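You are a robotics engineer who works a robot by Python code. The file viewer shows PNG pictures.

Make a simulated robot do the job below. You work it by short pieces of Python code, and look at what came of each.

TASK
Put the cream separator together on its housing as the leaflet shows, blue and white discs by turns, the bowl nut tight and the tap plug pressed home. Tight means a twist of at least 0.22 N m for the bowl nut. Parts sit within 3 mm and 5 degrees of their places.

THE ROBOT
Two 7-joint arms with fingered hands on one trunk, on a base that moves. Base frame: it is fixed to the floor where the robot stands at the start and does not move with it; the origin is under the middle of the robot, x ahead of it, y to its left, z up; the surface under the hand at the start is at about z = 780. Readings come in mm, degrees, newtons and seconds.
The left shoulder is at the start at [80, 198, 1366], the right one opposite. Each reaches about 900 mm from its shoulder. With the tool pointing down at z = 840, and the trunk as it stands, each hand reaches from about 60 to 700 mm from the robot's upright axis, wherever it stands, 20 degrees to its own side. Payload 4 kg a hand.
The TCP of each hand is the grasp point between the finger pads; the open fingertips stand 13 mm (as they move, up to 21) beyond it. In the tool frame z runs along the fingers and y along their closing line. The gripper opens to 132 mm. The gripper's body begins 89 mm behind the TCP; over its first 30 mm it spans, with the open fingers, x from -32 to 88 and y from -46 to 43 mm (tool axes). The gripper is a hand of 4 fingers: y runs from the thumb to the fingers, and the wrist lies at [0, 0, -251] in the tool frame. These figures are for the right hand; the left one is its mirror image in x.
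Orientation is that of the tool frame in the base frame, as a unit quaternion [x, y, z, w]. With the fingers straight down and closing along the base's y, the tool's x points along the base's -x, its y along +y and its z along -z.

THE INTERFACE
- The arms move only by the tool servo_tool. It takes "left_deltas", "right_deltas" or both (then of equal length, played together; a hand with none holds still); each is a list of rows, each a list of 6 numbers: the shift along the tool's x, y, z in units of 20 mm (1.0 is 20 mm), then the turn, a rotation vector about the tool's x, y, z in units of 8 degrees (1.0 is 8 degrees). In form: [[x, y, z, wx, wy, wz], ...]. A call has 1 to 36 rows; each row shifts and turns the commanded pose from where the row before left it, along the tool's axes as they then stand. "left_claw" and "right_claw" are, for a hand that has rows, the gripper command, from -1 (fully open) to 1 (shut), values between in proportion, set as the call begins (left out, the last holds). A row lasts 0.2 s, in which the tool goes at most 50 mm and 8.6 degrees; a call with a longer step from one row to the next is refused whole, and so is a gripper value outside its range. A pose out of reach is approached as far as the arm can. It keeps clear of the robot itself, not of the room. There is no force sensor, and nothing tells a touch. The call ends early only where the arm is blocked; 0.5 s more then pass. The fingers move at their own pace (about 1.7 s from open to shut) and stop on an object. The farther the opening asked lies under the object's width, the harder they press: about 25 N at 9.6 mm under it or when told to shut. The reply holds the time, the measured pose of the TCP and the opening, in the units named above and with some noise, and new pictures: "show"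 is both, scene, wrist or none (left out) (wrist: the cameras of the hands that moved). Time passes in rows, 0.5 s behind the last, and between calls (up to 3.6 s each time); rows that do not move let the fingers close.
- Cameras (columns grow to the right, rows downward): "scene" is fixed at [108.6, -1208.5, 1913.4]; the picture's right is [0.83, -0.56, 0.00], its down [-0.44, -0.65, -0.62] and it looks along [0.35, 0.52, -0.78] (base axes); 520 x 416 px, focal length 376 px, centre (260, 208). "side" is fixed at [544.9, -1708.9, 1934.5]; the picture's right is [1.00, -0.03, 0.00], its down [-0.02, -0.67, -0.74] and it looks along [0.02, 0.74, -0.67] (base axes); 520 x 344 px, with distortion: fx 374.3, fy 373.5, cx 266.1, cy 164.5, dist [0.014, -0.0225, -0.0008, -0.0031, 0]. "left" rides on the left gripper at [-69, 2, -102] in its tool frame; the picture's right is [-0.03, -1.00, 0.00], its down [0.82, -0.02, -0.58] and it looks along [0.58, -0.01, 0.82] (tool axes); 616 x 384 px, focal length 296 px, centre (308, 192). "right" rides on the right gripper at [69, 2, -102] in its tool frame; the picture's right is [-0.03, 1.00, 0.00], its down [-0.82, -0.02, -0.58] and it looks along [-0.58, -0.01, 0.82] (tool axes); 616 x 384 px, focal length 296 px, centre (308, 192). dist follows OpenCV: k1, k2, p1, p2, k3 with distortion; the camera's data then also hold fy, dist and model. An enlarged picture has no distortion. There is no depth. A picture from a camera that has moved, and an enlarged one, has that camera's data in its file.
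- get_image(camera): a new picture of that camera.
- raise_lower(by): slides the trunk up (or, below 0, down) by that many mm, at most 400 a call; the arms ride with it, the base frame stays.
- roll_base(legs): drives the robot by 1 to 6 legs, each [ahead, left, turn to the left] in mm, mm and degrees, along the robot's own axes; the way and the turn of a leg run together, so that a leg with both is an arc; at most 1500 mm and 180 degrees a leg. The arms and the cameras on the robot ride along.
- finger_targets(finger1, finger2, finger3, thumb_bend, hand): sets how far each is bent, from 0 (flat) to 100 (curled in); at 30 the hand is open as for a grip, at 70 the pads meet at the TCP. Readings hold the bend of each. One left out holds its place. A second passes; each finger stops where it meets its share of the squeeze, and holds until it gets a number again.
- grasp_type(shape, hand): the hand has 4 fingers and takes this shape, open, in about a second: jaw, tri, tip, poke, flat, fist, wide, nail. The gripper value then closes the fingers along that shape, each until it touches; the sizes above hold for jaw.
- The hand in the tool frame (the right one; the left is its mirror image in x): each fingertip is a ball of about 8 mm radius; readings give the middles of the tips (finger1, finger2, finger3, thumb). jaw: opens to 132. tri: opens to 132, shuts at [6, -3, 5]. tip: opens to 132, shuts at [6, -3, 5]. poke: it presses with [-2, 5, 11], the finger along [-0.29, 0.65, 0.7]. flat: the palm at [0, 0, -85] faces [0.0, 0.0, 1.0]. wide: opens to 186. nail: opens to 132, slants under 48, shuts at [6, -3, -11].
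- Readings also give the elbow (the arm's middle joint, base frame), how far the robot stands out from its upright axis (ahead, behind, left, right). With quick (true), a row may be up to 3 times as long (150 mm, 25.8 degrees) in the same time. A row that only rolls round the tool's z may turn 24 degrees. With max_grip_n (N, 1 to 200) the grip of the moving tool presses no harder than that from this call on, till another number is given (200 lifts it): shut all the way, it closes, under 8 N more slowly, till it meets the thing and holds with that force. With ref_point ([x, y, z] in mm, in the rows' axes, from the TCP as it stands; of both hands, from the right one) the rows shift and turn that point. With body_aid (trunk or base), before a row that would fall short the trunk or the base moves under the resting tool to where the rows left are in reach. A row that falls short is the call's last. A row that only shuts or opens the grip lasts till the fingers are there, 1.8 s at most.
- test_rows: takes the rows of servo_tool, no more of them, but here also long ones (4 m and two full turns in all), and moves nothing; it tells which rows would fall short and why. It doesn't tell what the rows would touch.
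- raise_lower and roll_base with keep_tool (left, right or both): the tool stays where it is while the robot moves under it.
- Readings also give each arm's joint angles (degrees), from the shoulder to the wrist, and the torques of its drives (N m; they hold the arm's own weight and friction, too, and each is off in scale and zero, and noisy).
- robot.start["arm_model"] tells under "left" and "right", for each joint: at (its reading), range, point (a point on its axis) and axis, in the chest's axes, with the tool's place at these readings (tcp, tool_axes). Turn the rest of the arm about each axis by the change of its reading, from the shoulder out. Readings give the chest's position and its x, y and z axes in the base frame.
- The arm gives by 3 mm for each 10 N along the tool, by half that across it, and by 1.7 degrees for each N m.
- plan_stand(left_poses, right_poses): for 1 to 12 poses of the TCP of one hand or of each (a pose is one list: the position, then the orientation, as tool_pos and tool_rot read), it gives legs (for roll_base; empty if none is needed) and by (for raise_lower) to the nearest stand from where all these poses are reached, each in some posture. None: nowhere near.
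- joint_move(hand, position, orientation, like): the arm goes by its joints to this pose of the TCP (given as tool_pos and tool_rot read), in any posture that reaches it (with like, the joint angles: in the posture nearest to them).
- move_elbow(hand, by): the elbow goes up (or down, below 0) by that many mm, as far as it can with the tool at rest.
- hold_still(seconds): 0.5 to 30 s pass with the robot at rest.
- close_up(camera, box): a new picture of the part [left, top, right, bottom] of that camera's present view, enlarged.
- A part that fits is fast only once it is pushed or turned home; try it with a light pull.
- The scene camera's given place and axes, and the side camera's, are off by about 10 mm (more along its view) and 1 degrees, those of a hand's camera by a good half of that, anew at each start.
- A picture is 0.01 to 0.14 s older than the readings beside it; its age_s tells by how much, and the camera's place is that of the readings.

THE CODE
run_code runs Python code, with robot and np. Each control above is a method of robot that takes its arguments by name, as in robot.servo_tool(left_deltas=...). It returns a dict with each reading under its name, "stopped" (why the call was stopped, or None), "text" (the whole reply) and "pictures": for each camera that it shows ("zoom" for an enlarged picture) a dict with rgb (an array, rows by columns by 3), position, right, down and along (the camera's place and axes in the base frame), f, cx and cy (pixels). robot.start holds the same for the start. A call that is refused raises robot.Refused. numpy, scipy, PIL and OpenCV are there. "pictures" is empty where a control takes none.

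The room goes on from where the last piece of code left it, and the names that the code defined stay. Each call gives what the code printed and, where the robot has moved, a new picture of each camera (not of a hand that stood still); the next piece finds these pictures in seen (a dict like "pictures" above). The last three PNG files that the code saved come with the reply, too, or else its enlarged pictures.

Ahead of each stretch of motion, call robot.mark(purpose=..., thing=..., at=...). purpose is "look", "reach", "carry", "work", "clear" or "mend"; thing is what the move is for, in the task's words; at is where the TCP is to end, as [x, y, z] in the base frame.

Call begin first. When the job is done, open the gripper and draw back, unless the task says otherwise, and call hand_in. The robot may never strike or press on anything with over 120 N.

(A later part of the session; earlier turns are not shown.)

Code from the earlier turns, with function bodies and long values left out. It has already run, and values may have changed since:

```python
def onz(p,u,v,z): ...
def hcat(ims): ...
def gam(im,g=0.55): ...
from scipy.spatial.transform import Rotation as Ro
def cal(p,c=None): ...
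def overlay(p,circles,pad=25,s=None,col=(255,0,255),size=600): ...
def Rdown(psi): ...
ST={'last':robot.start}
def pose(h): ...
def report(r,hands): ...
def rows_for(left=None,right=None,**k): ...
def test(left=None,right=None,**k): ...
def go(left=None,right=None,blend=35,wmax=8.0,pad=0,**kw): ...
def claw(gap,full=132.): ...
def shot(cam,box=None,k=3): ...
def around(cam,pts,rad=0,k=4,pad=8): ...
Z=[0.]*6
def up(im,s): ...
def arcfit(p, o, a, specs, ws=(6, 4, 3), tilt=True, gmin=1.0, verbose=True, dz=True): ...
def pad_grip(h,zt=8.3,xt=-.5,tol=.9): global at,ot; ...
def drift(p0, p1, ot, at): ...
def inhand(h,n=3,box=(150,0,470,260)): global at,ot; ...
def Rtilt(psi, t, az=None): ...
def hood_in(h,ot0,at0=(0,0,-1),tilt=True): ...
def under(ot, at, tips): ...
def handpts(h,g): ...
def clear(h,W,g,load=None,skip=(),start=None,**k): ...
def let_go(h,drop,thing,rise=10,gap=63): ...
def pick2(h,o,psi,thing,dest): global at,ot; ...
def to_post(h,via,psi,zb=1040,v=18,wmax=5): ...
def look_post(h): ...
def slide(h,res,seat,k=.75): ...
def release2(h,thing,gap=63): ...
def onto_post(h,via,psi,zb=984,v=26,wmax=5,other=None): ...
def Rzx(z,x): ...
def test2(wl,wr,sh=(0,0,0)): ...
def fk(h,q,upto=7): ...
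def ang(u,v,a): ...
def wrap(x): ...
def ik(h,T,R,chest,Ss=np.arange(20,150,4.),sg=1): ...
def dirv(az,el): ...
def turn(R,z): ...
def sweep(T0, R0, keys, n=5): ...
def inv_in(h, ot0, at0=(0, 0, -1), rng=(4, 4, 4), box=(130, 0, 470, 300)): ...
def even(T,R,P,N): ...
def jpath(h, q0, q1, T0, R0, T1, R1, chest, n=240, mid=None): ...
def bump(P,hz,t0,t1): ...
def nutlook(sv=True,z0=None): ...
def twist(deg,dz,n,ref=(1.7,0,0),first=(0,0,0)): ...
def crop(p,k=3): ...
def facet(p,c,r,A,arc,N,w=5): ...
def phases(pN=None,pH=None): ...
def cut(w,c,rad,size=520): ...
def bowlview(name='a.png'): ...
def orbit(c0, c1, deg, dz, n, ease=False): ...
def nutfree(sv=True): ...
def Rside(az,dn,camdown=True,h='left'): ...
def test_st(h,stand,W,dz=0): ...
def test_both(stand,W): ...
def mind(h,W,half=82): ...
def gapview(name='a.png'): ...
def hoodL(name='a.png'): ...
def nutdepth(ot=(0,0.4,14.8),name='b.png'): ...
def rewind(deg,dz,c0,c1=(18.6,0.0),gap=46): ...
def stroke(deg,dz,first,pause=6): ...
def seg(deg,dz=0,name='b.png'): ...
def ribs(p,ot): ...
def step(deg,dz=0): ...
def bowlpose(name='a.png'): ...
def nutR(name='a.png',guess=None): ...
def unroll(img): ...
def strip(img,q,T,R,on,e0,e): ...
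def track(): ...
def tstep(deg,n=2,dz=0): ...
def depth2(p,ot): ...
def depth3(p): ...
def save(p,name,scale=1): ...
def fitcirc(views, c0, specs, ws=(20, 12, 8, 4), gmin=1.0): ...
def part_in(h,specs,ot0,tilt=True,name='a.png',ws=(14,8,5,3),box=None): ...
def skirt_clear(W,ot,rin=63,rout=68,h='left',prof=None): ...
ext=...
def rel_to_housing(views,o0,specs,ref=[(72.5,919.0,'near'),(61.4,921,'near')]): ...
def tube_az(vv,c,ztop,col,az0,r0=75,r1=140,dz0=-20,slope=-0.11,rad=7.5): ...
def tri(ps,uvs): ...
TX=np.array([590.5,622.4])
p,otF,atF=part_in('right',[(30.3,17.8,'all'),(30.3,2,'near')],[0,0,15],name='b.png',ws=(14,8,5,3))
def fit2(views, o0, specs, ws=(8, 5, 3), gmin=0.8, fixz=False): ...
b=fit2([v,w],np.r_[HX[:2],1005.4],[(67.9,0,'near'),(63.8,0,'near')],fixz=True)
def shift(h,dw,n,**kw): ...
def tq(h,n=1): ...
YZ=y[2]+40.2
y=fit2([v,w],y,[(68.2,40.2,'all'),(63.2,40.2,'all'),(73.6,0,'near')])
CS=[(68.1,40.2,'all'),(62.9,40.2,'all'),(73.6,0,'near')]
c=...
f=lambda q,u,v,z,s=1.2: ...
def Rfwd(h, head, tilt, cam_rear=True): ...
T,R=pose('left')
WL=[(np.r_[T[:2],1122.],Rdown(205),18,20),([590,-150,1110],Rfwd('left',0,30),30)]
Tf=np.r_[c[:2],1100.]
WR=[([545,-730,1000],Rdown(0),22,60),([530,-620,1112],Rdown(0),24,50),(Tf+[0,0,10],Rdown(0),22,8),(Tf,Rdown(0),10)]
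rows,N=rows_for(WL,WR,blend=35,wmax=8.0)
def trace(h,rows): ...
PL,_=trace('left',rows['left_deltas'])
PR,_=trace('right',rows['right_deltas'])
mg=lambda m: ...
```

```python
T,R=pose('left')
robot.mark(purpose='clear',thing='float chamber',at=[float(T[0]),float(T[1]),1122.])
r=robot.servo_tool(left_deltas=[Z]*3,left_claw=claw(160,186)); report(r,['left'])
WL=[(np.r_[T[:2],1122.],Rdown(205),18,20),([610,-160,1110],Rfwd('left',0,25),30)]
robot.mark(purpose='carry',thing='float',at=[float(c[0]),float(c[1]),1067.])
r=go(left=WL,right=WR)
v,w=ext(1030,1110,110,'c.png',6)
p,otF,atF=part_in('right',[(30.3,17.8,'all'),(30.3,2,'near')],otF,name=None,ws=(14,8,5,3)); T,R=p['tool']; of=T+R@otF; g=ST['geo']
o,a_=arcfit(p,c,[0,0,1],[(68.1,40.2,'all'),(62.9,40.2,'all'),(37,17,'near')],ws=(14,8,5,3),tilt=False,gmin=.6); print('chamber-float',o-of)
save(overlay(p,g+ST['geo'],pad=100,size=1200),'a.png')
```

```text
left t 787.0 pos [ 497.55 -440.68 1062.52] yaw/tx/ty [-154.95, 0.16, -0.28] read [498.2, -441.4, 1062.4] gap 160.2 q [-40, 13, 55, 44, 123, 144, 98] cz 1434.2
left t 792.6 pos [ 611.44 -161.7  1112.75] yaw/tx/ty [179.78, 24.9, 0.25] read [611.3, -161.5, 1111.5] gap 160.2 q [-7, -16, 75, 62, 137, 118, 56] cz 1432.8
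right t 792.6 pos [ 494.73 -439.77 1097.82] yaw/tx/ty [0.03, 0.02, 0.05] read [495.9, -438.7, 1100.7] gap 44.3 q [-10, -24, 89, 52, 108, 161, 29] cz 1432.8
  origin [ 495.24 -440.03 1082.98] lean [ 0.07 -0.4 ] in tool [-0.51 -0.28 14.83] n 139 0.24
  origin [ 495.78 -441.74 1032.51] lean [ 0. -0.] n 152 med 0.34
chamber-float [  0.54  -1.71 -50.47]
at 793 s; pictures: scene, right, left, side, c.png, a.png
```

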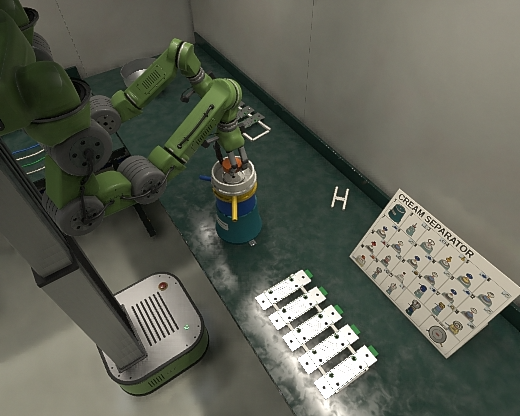

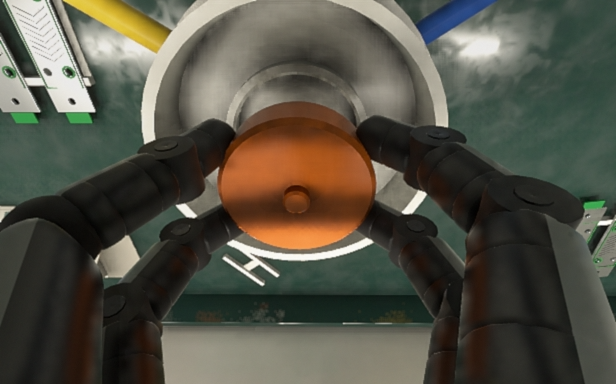

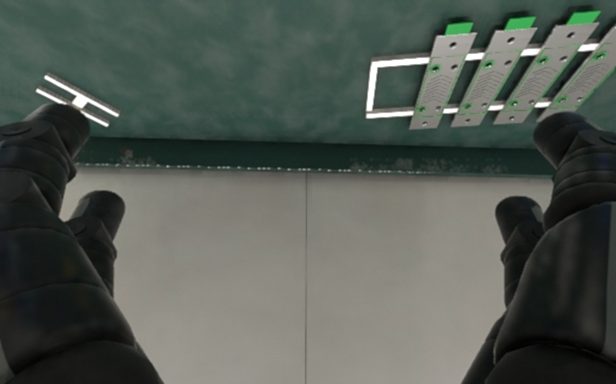

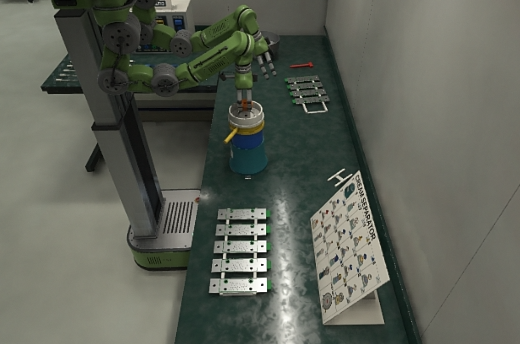

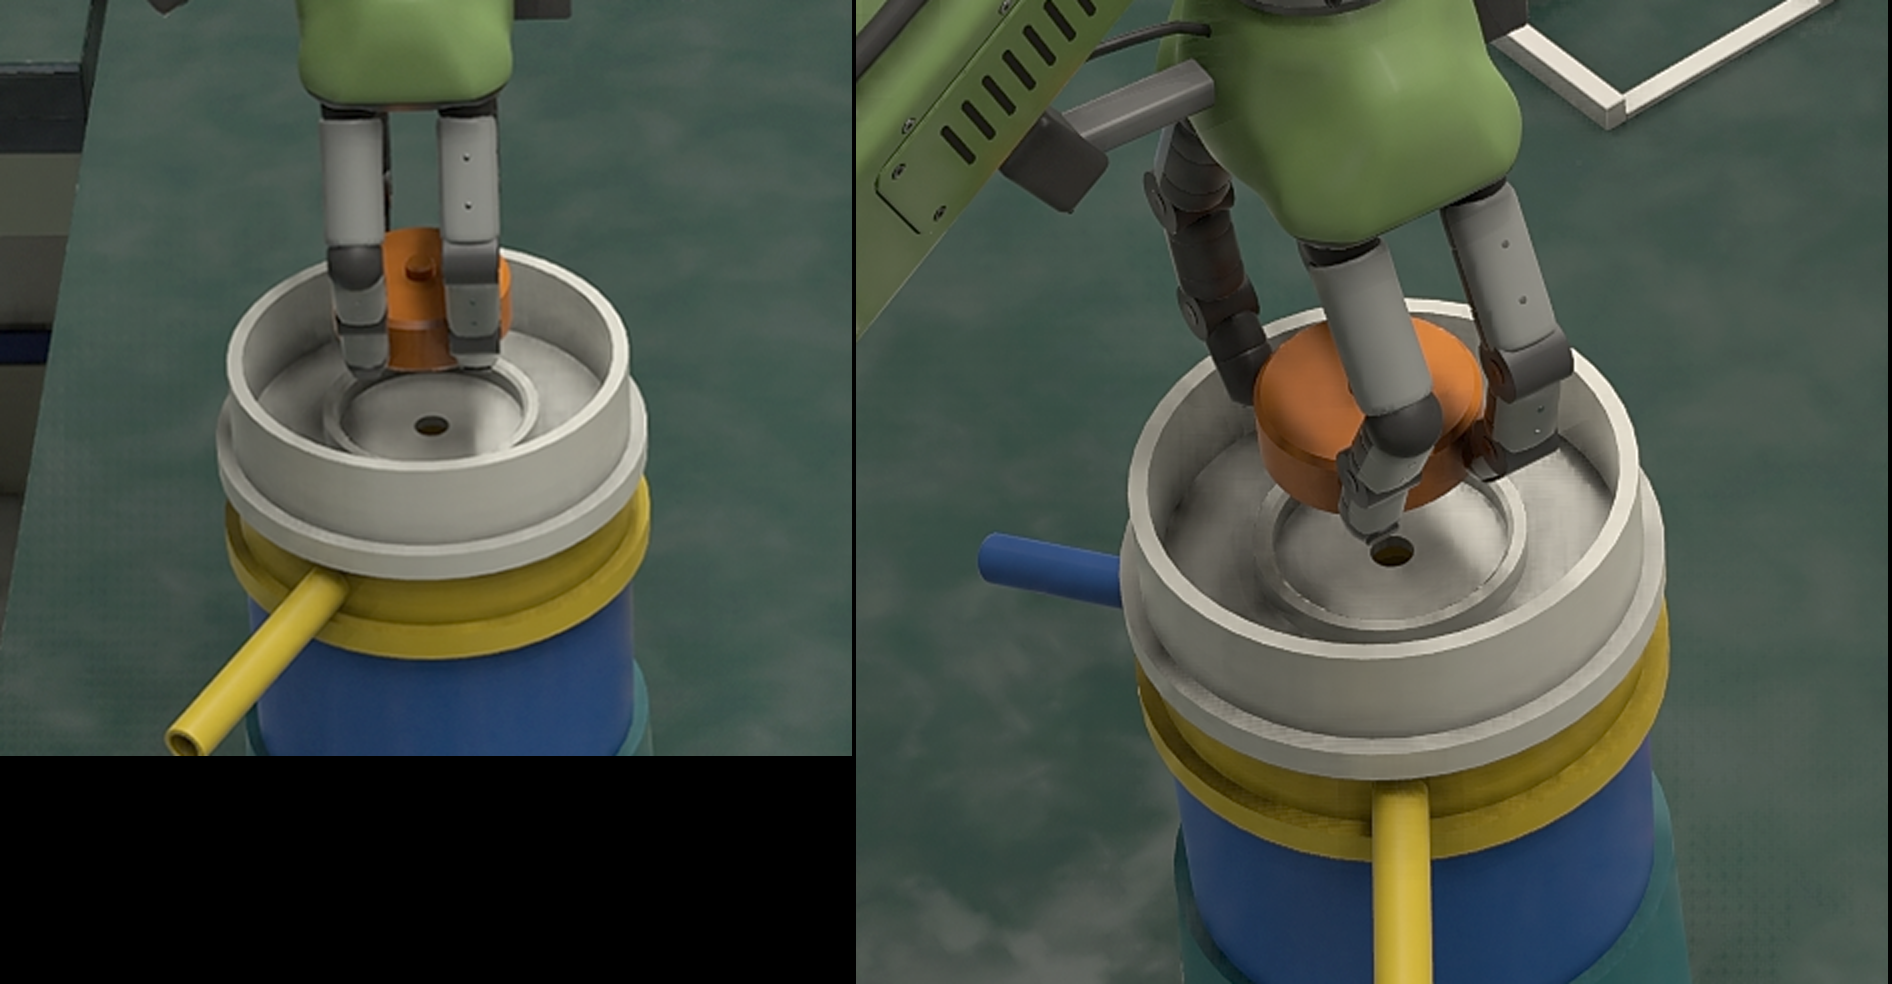

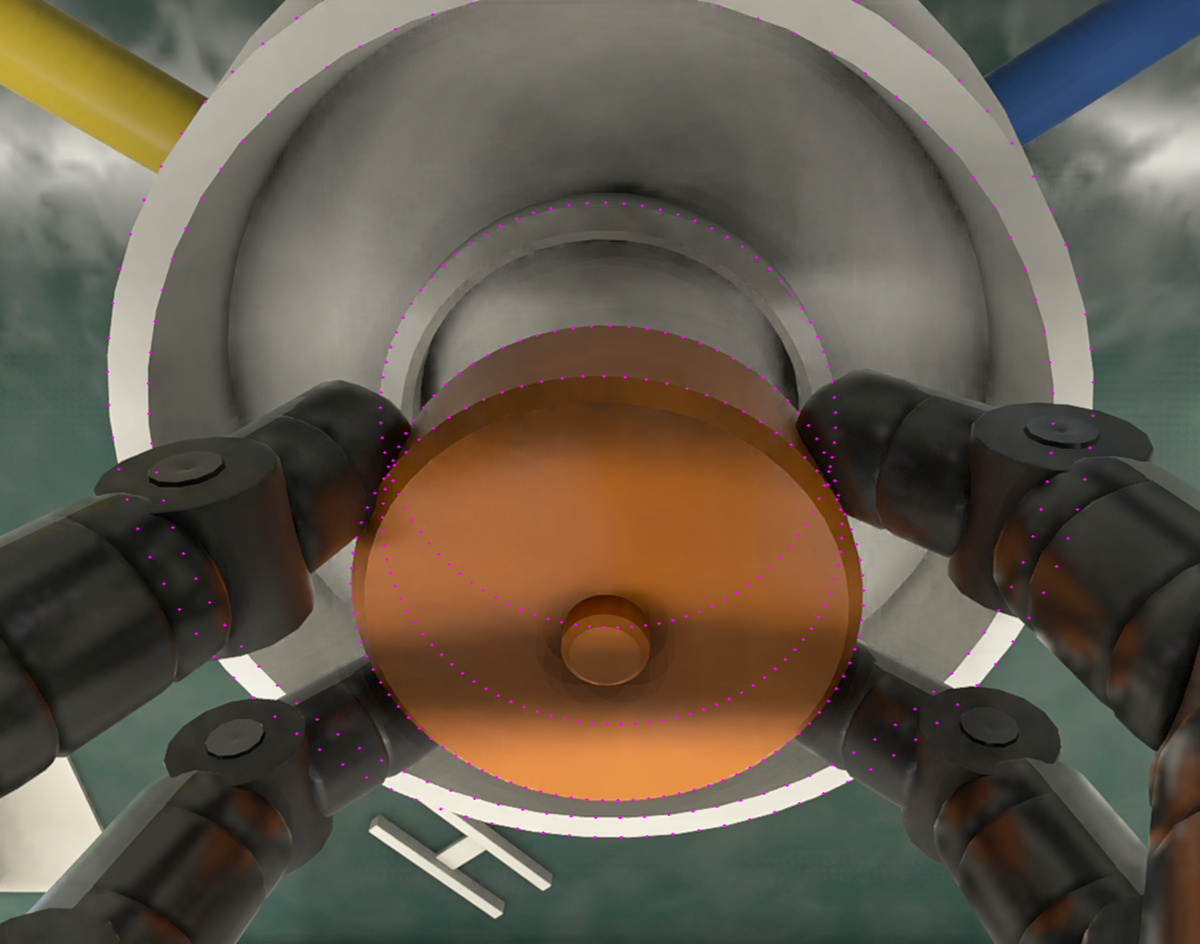

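```python
r=shift('right',[0.5,-1.7,-30.5],4)
p,otF,atF=part_in('right',[(30.3,17.8,'all'),(30.3,2,'near')],otF,name=None,ws=(8,5,3)); T,R=p['tool']; of=T+R@otF; g=ST['geo']
o,a_=arcfit(p,of+[0,0,-20],[0,0,1],[(68.1,40.2,'all'),(62.9,40.2,'all'),(37,17,'near')],ws=(14,8,5,3),tilt=False,gmin=.6); print('chamber-float',o-of)
save(overlay(p,g+ST['geo'],pad=100,size=1200),'a.png')
v,w=ext(1030,1110,110,'c.png',6)
y2=fit2([v,w],y,[(73.6,0,'near'),(73.6,9,'near')],fixz=True); c2=fit2([v,w],c,CS)
print('tubes',tube_az(v,y,YZ,'y',238.6,dz0=-16),tube_az(w,y,YZ,'y',238.6,dz0=-16),tube_az(w,b,1005.4,'b',118,r0=100))
```

```text
right t 793.9 pos [ 496.3  -442.54 1068.17] yaw/tx/ty [0.02, 0.22, -0.09] read [497.2, -442.6, 1068.7] gap 44.3 q [-10, -23, 82, 56, 115, 154, 35] cz 1432.8
  origin [ 496.76 -442.85 1053.25] lean [ 0.1  -0.15] in tool [-0.4  -0.28 14.93] n 140 0.33
  origin [ 497.62 -442.08 1033.82] lean [ 0.09 -0.  ] n 160 med 0.36
chamber-float [  0.86   0.76 -19.43]
  fit [ 497.8 -441.2  999.4] n 326 med 0.36
  fit [ 497.1 -441.8 1033.6] n 625 med 0.25
tubes (np.float64(239.2), 1.56) (np.float64(238.8), 1.28) (np.float64(116.1), 1.16)
at 794 s; pictures: scene, right, side, a.png, c.png
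```

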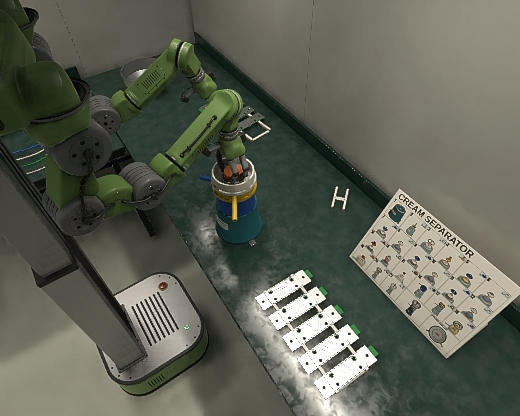

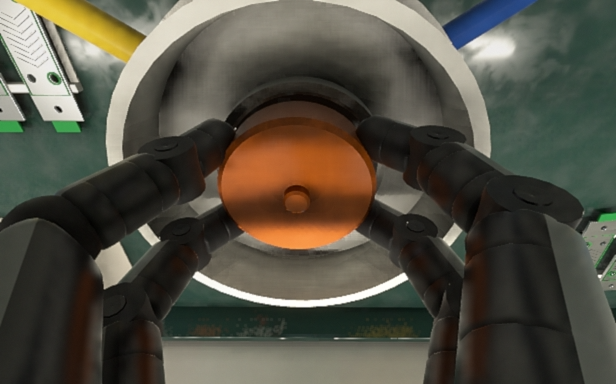

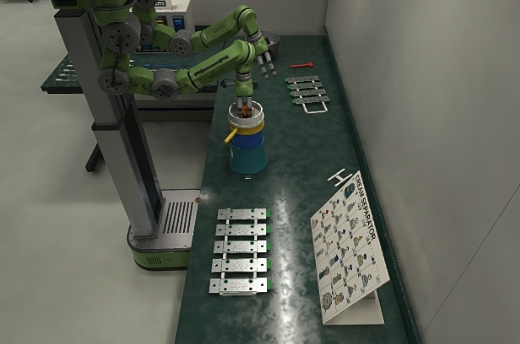

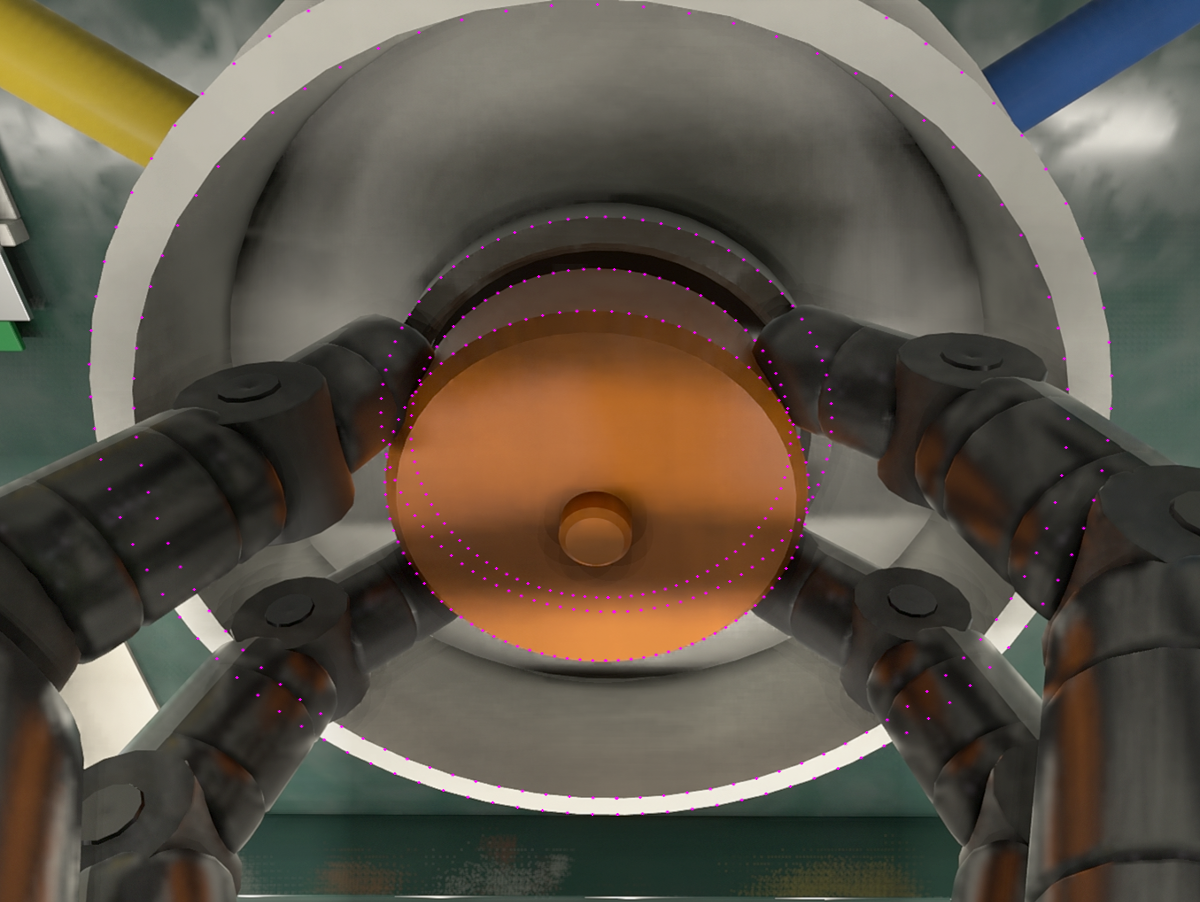

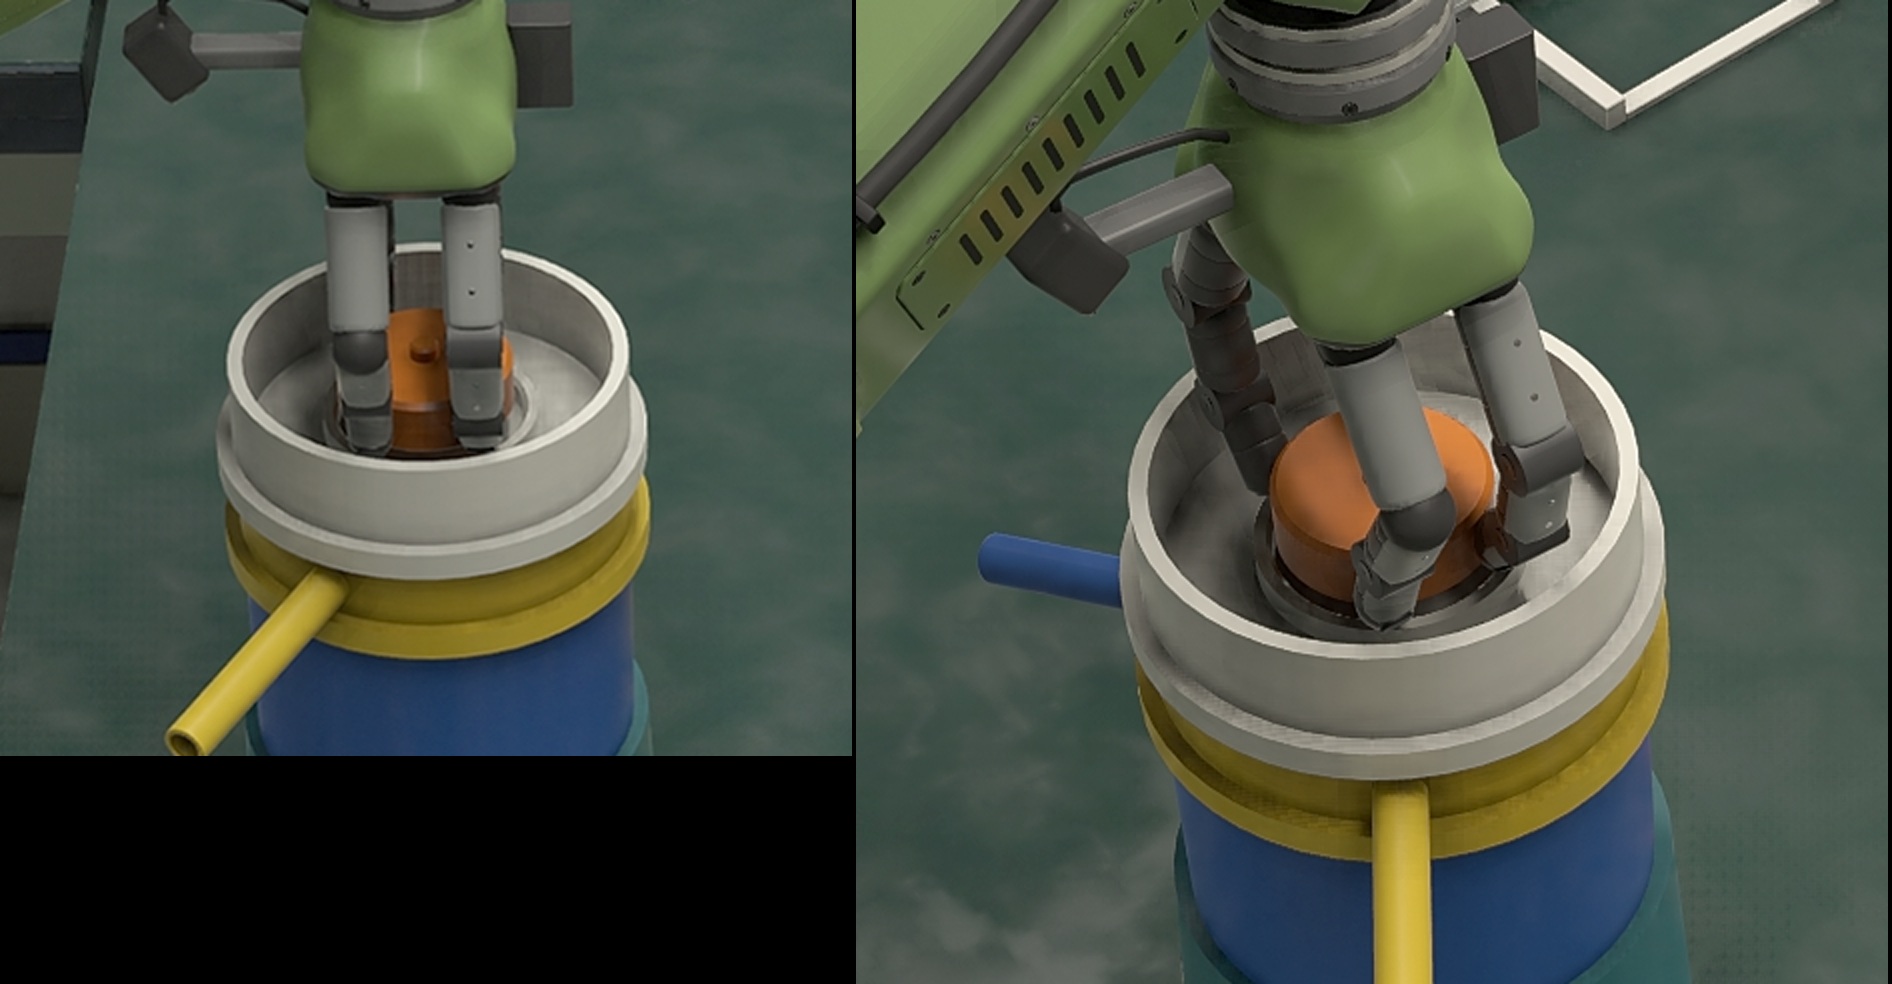

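```python
for dz0 in (-24,-20,-16,-12):
    print(dz0,'blue: right cam',tube_az(p,b+[0.8,-.5,0],1005.4,'b',118,r0=72,r1=118,dz0=dz0),'scene',tube_az(w,b,1005.4,'b',118,r0=85,r1=140,dz0=dz0),' yellow right cam',tube_az(p,y,YZ,'y',238.6,r0=62,r1=105,dz0=dz0))
robot.mark(purpose='carry',thing='float',at=[497.5,-442.,1066.])
r=shift('right',[0.8,0.7,-2.2],1)
robot.mark(purpose='clear',thing='float',at=[497.5,-442.,1115.])
r=robot.servo_tool(right_deltas=[Z]*2,right_claw=claw(56)); report(r,['right'])
p=shot('right',None,3)
o,a_=arcfit(p,c,[0,0,1],[(68.1,40.2,'all'),(62.9,40.2,'all')],ws=(14,8,5,3),tilt=False,gmin=.6); g=ST['geo']
of,a_=arcfit(p,o+[0,0,9],[0,0,1],[(30.3,17.8,'all')],ws=(14,8,5,3),gmin=.6); print('float-chamber',of-o)
save(overlay(p,g+ST['geo'],pad=100,size=1200),'a.png')
v,w=ext(1030,1110,110,'c.png',6)
```

```text
-24 blue: right cam (np.float64(115.5), 1.52) scene (np.float64(114.1), 1.1)  yellow right cam (np.float64(241.1), 1.13)
-20 blue: right cam (np.float64(116.2), 1.58) scene (np.float64(115.7), 1.15)  yellow right cam (np.float64(240.1), 1.24)
-16 blue: right cam (np.float64(117.0), 1.61) scene (np.float64(117.4), 1.16)  yellow right cam (np.float64(239.1), 1.34)
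-12 blue: right cam (np.float64(117.7), 1.63) scene (np.float64(119.1), 1.11)  yellow right cam (np.float64(238.0), 1.42)
right t 794.6 pos [ 496.29 -440.96 1066.43] yaw/tx/ty [0.04, 0.11, -0.06] read [497.3, -440.6, 1067.9] gap 44.3 q [-10, -23, 82, 56, 115, 154, 35] cz 1432.8
right t 796.0 pos [ 496.35 -440.94 1066.77] yaw/tx/ty [0.04, 0.14, -0.05] read [497.4, -440.5, 1068.2] gap 55.2 q [-10, -23, 82, 56, 115, 154, 35] cz 1432.8
  origin [ 496.92 -441.27 1033.3 ] lean [-0.15 -0.  ] n 117 med 0.25
  origin [ 497.32 -441.48 1042.66] lean [0.11 0.05] n 89 med 0.21
float-chamber [ 0.4  -0.21  9.37]
at 796 s; pictures: scene, right, side, a.png, c.png
```

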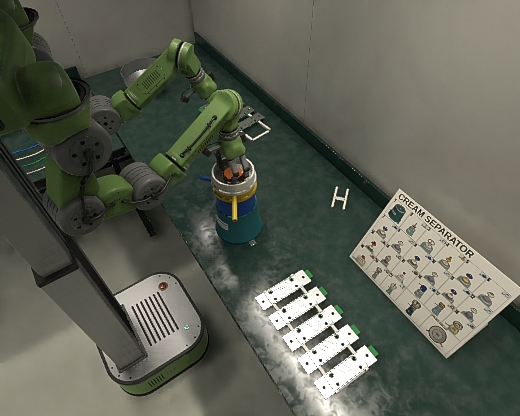

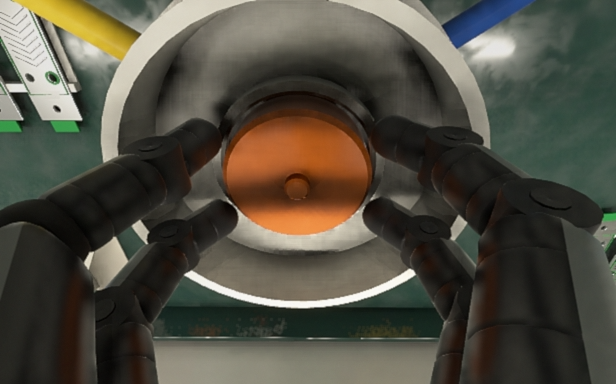

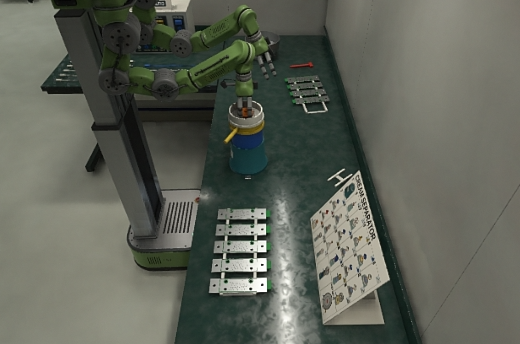

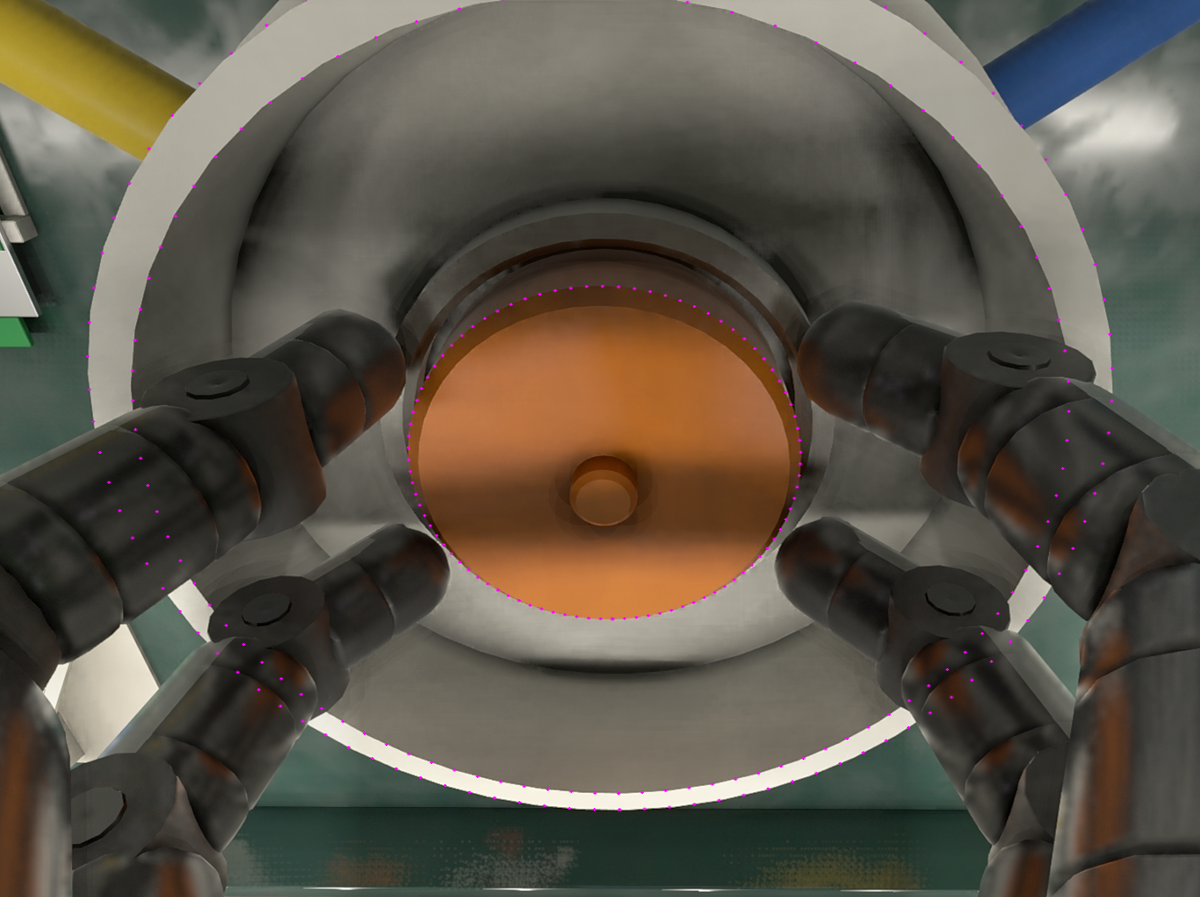

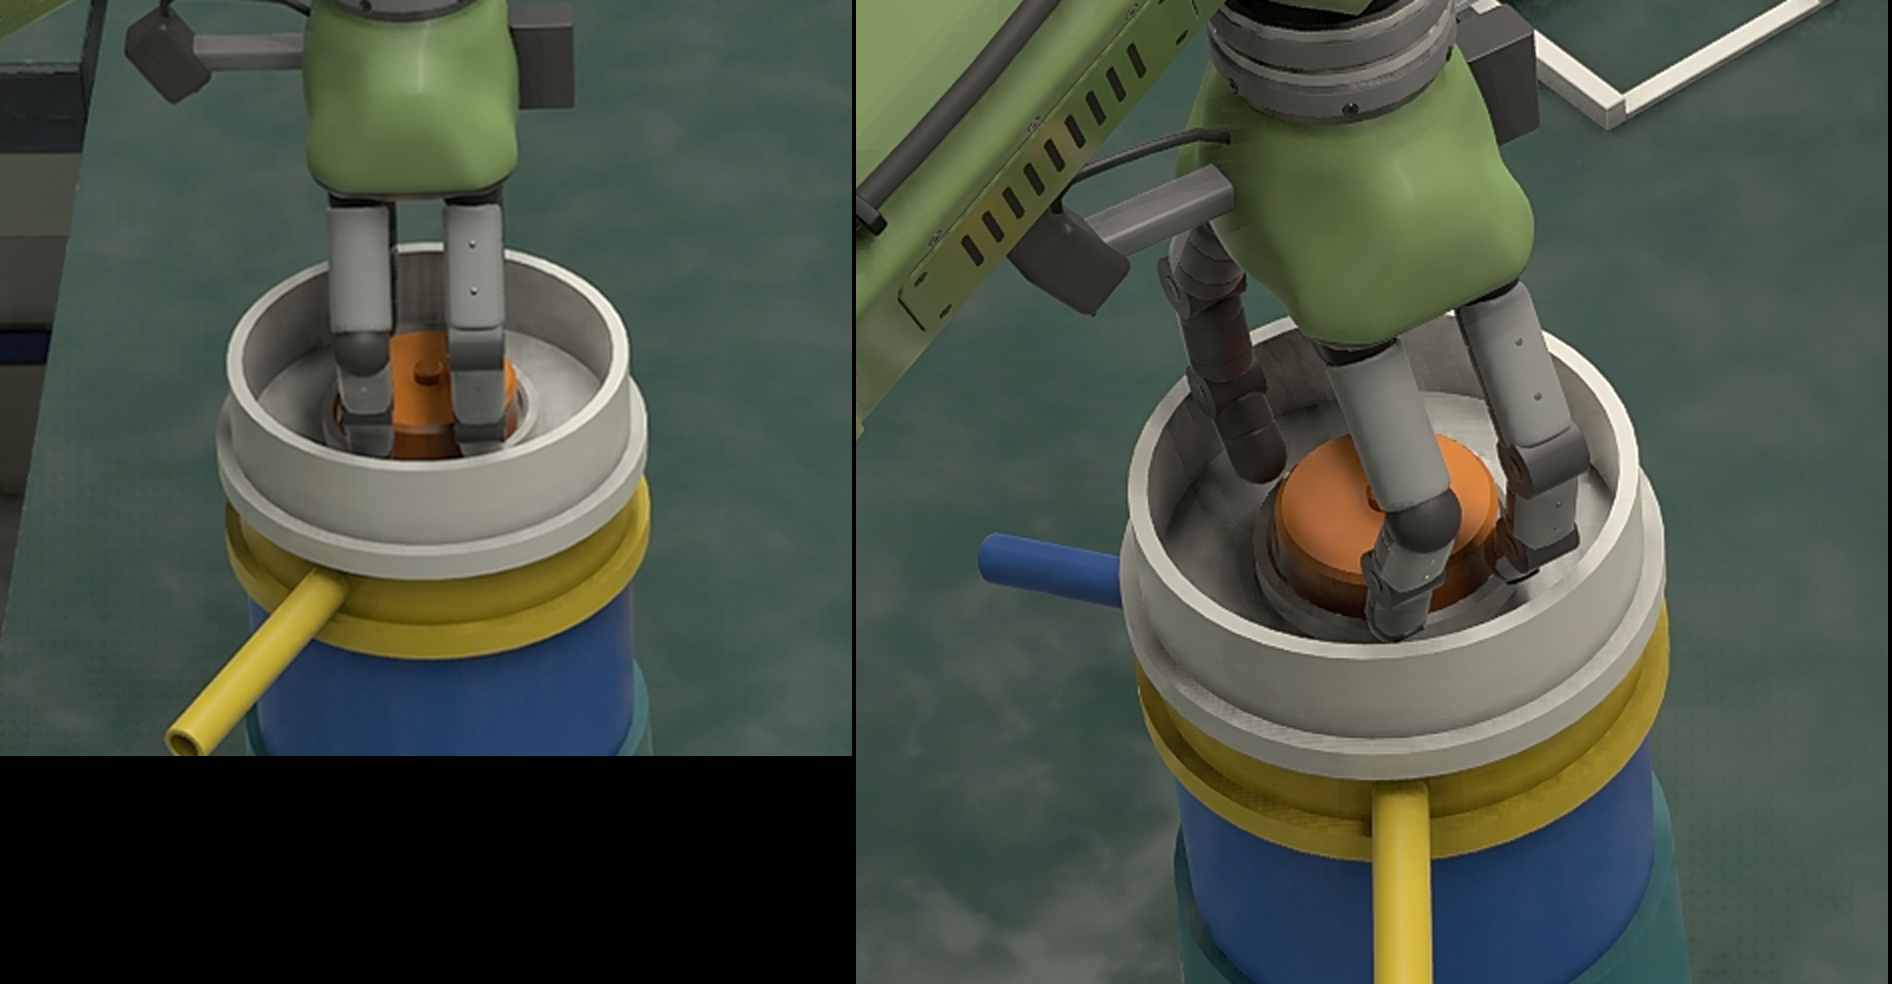

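```python
T,R=pose('right')
WR=[(T+[0,0,36],Rdown(0),14,15),([610,-450,1128],Rfwd('right',0,25),24)]
robot.mark(purpose='clear',thing='float',at=[610.,-450.,1128.])
if test(right=WR): r=go(right=WR,left=[(pose('left')[0]+[0,0,14],Rfwd('left',0,25),10)],left_claw=claw(50,186),right_claw=claw(50))
a=shot('side',[100,0,260,100],6); qa=cal(a); save(gam(a['rgb'],.7),'a.png',1.5)
v,w=ext(1030,1110,110,'c.png',6)
c=fit2([v,w],c,CS); f_=fit2([v,w],c+[0,0,9],[(30.3,17.8,'all')]); print(f_-c)
```

```text
8 rows: every row is in reach
left t 798.1 pos [ 610.57 -161.38 1125.69] yaw/tx/ty [179.97, 24.93, 0.03] read [611.2, -161.2, 1125.1] gap 54.2 q [-7, -16, 77, 62, 136, 121, 55] cz 1432.8
right t 798.1 pos [ 610.73 -451.08 1126.87] yaw/tx/ty [-0.04, 24.81, 0.09] read [611.0, -451.6, 1128.6] gap 49.8 q [-8, -8, 62, 74, 130, 130, 50] cz 1432.8
  fit [ 497.1 -441.8 1033.7] n 711 med 0.21
  fit [ 496.8 -441.6 1044. ] n 228 med 0.42
[-0.26  0.26 10.27]
at 798 s; pictures: scene, right, left, side, a.png, c.png
```

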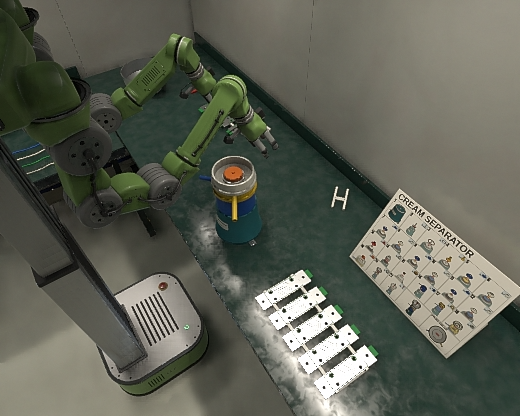

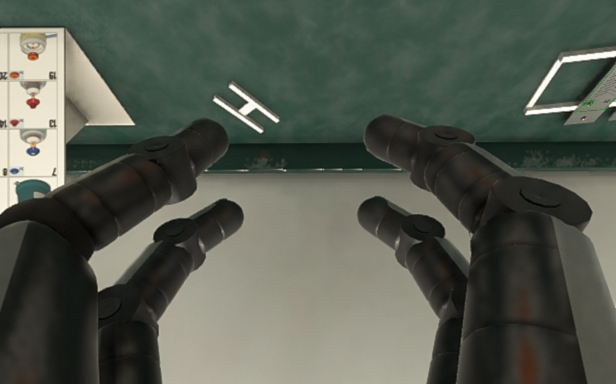

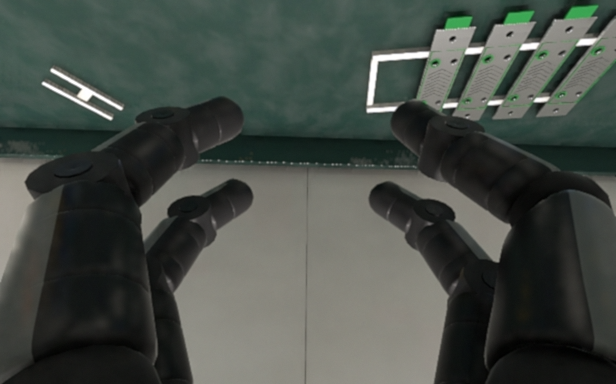

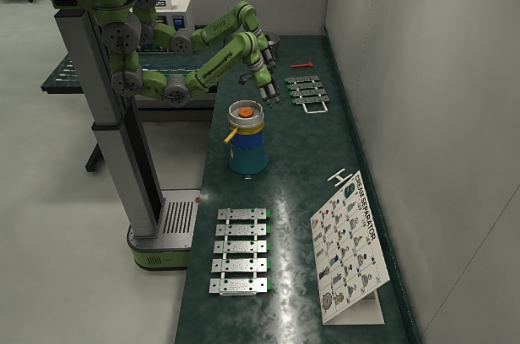

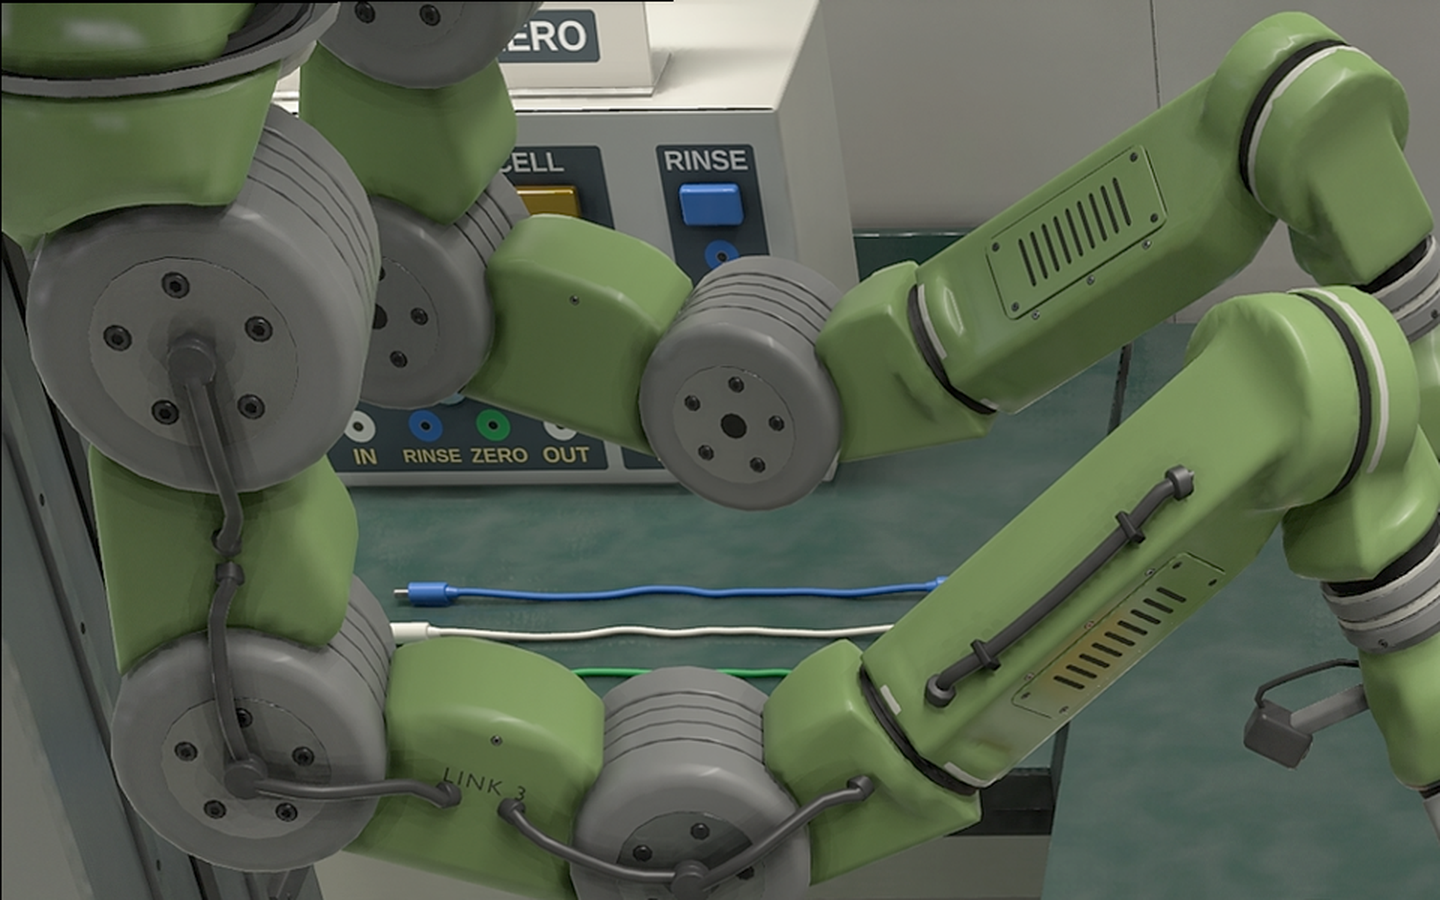

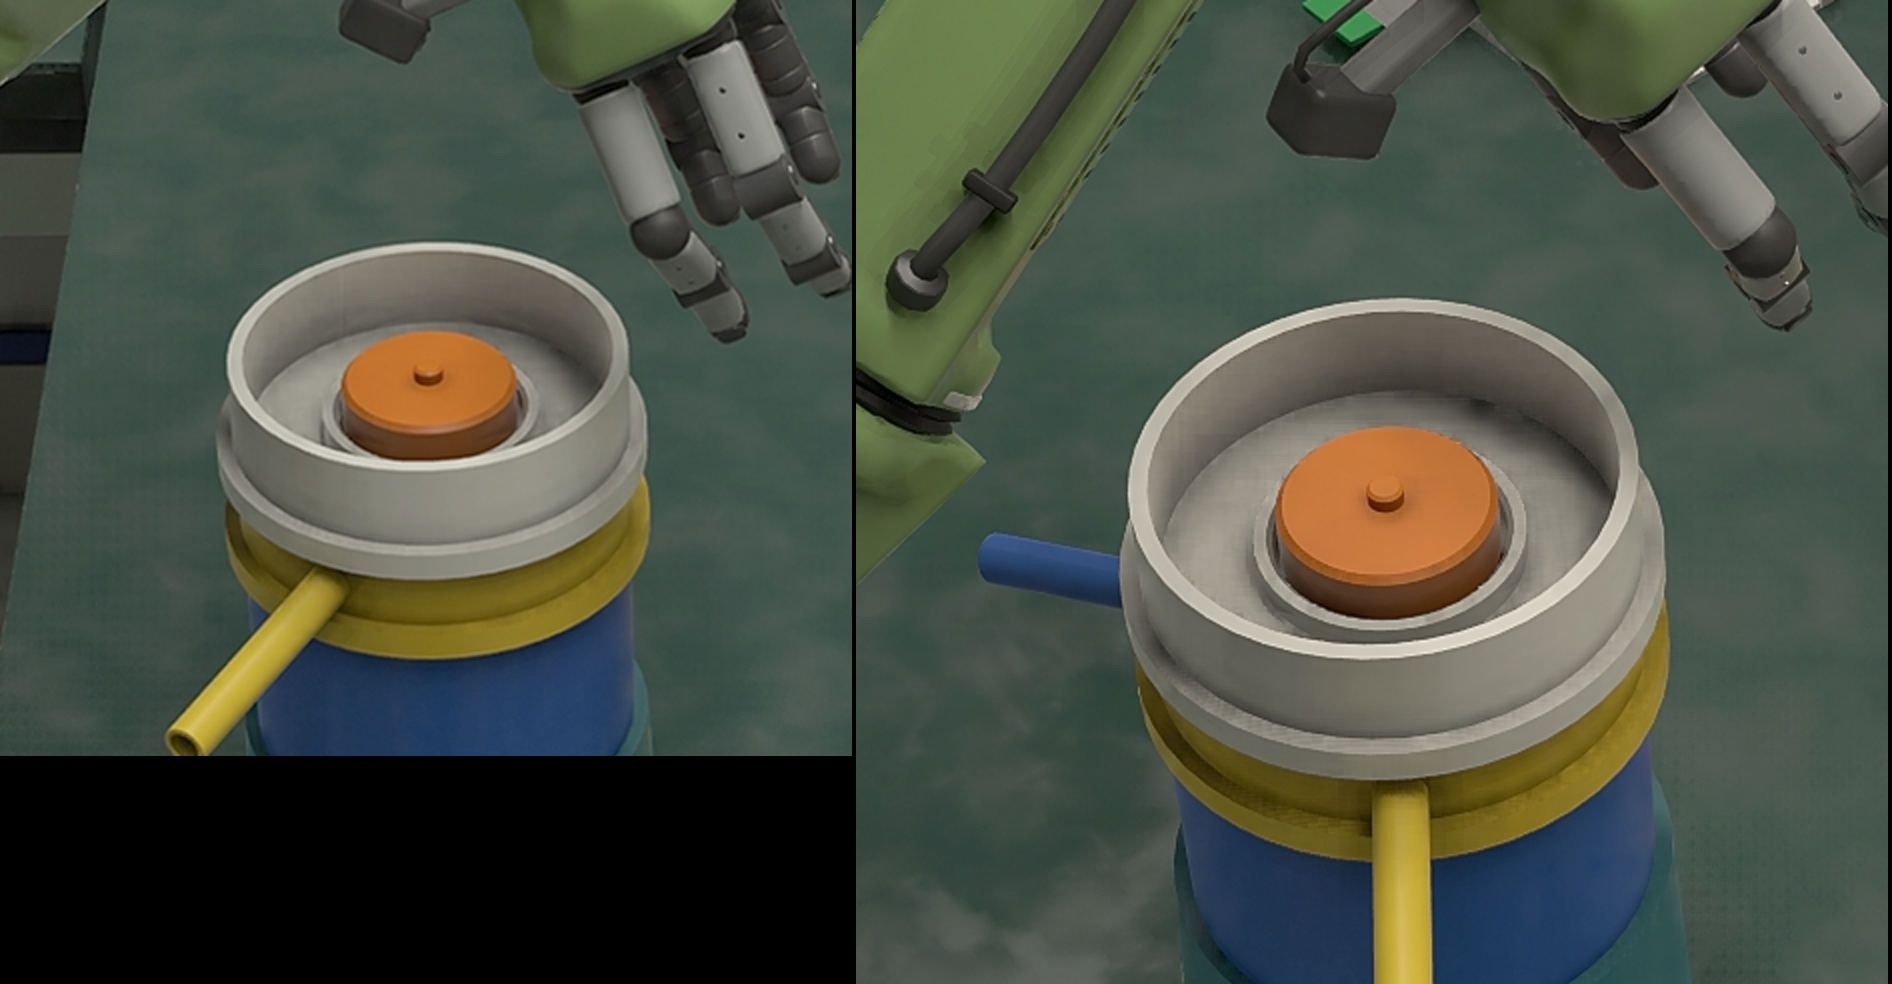

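```python
print('analyser corner',onz(qa,835/1.5,480/1.5,779), ST['last']['right_elbow'],ST['last']['left_elbow'])
robot.mark(purpose='reach',thing='tank',at=[498.,685.,878.])
r=robot.roll_base(legs=[[185,215,56]]); report(r,['left','right']); print(r['robot x, y, heading'],r['left_elbow'],r['right_elbow'])
save(hcat([up(seen['scene']['rgb'],1)]),'a.png')
```

```text
analyser corner [117.59 676.58 779.  ] [242.7, -487.6, 1199.9] [229.0, -125.9, 1220.3]
left t 801.5 pos [ 298.05  518.33 1125.05] yaw/tx/ty [-124.54, 13.85, 20.28] read [300.1, 518.6, 1124.8] gap 49.9 q [-7, -16, 77, 62, 136, 121, 55] cz 1433.0
right t 801.5 pos [ 536.95  353.73 1126.84] yaw/tx/ty [55.41, 13.77, 20.33] read [536.5, 353.7, 1128.4] gap 49.8 q [-8, -8, 62, 74, 130, 130, 50] cz 1433.0
[90.7, -42.7, 55.2] [54.3, 221.6, 1221.2] [360.3, 27.0, 1198.5]
at 801 s; pictures: scene, right, left, side, a.png
```

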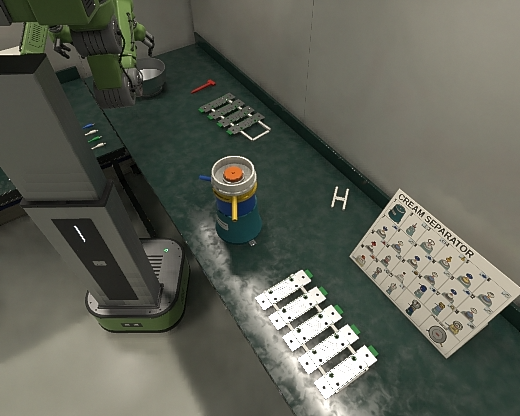

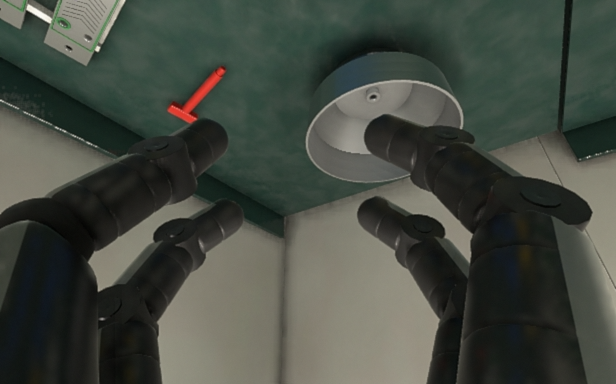

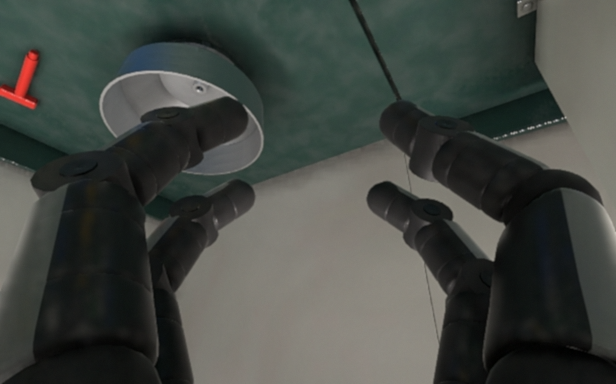

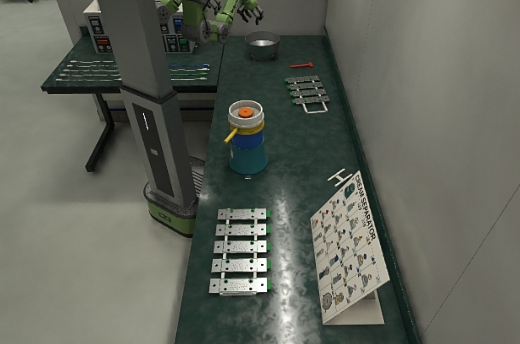

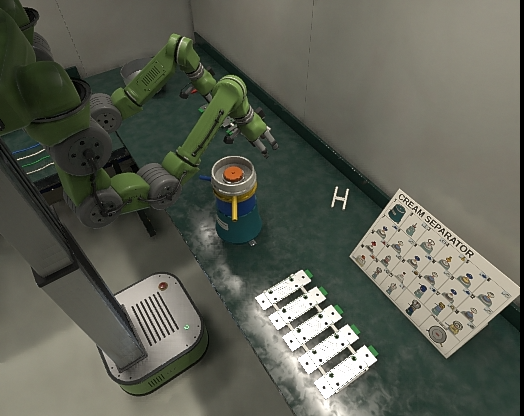

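```python
tR=shot('right',[290,40,480,200],6); tL=shot('left',[85,30,280,190],6); gR=shot('right',[150,55,245,135],6)
save(hcat([gam(tL['rgb'],.8),gam(tR['rgb'],.8)]),'a.png'); save(gR,'b.png',2)
x=fitcirc([tL,tR],TX,[[112,899,'all'],[109,899,'all']],ws=(20,12,8,4)); 
ts=around('side',[(592,622,779),(592,622,900)],125,6)
save(hcat([overlay(tL,ST['geo'],size=800),overlay(tR,ST['geo'],size=800)]),'c.png')
bx=np.array(ST['last']['robot x, y, heading']); print(bx)
```

```text
xy [589.4 622.8] r,z [[113.2, 898.5], [113.2, 898.5]] med 0.88 304
[ 90.7 -42.7  55.2]
at 801 s; pictures: a.png, b.png, c.png
```

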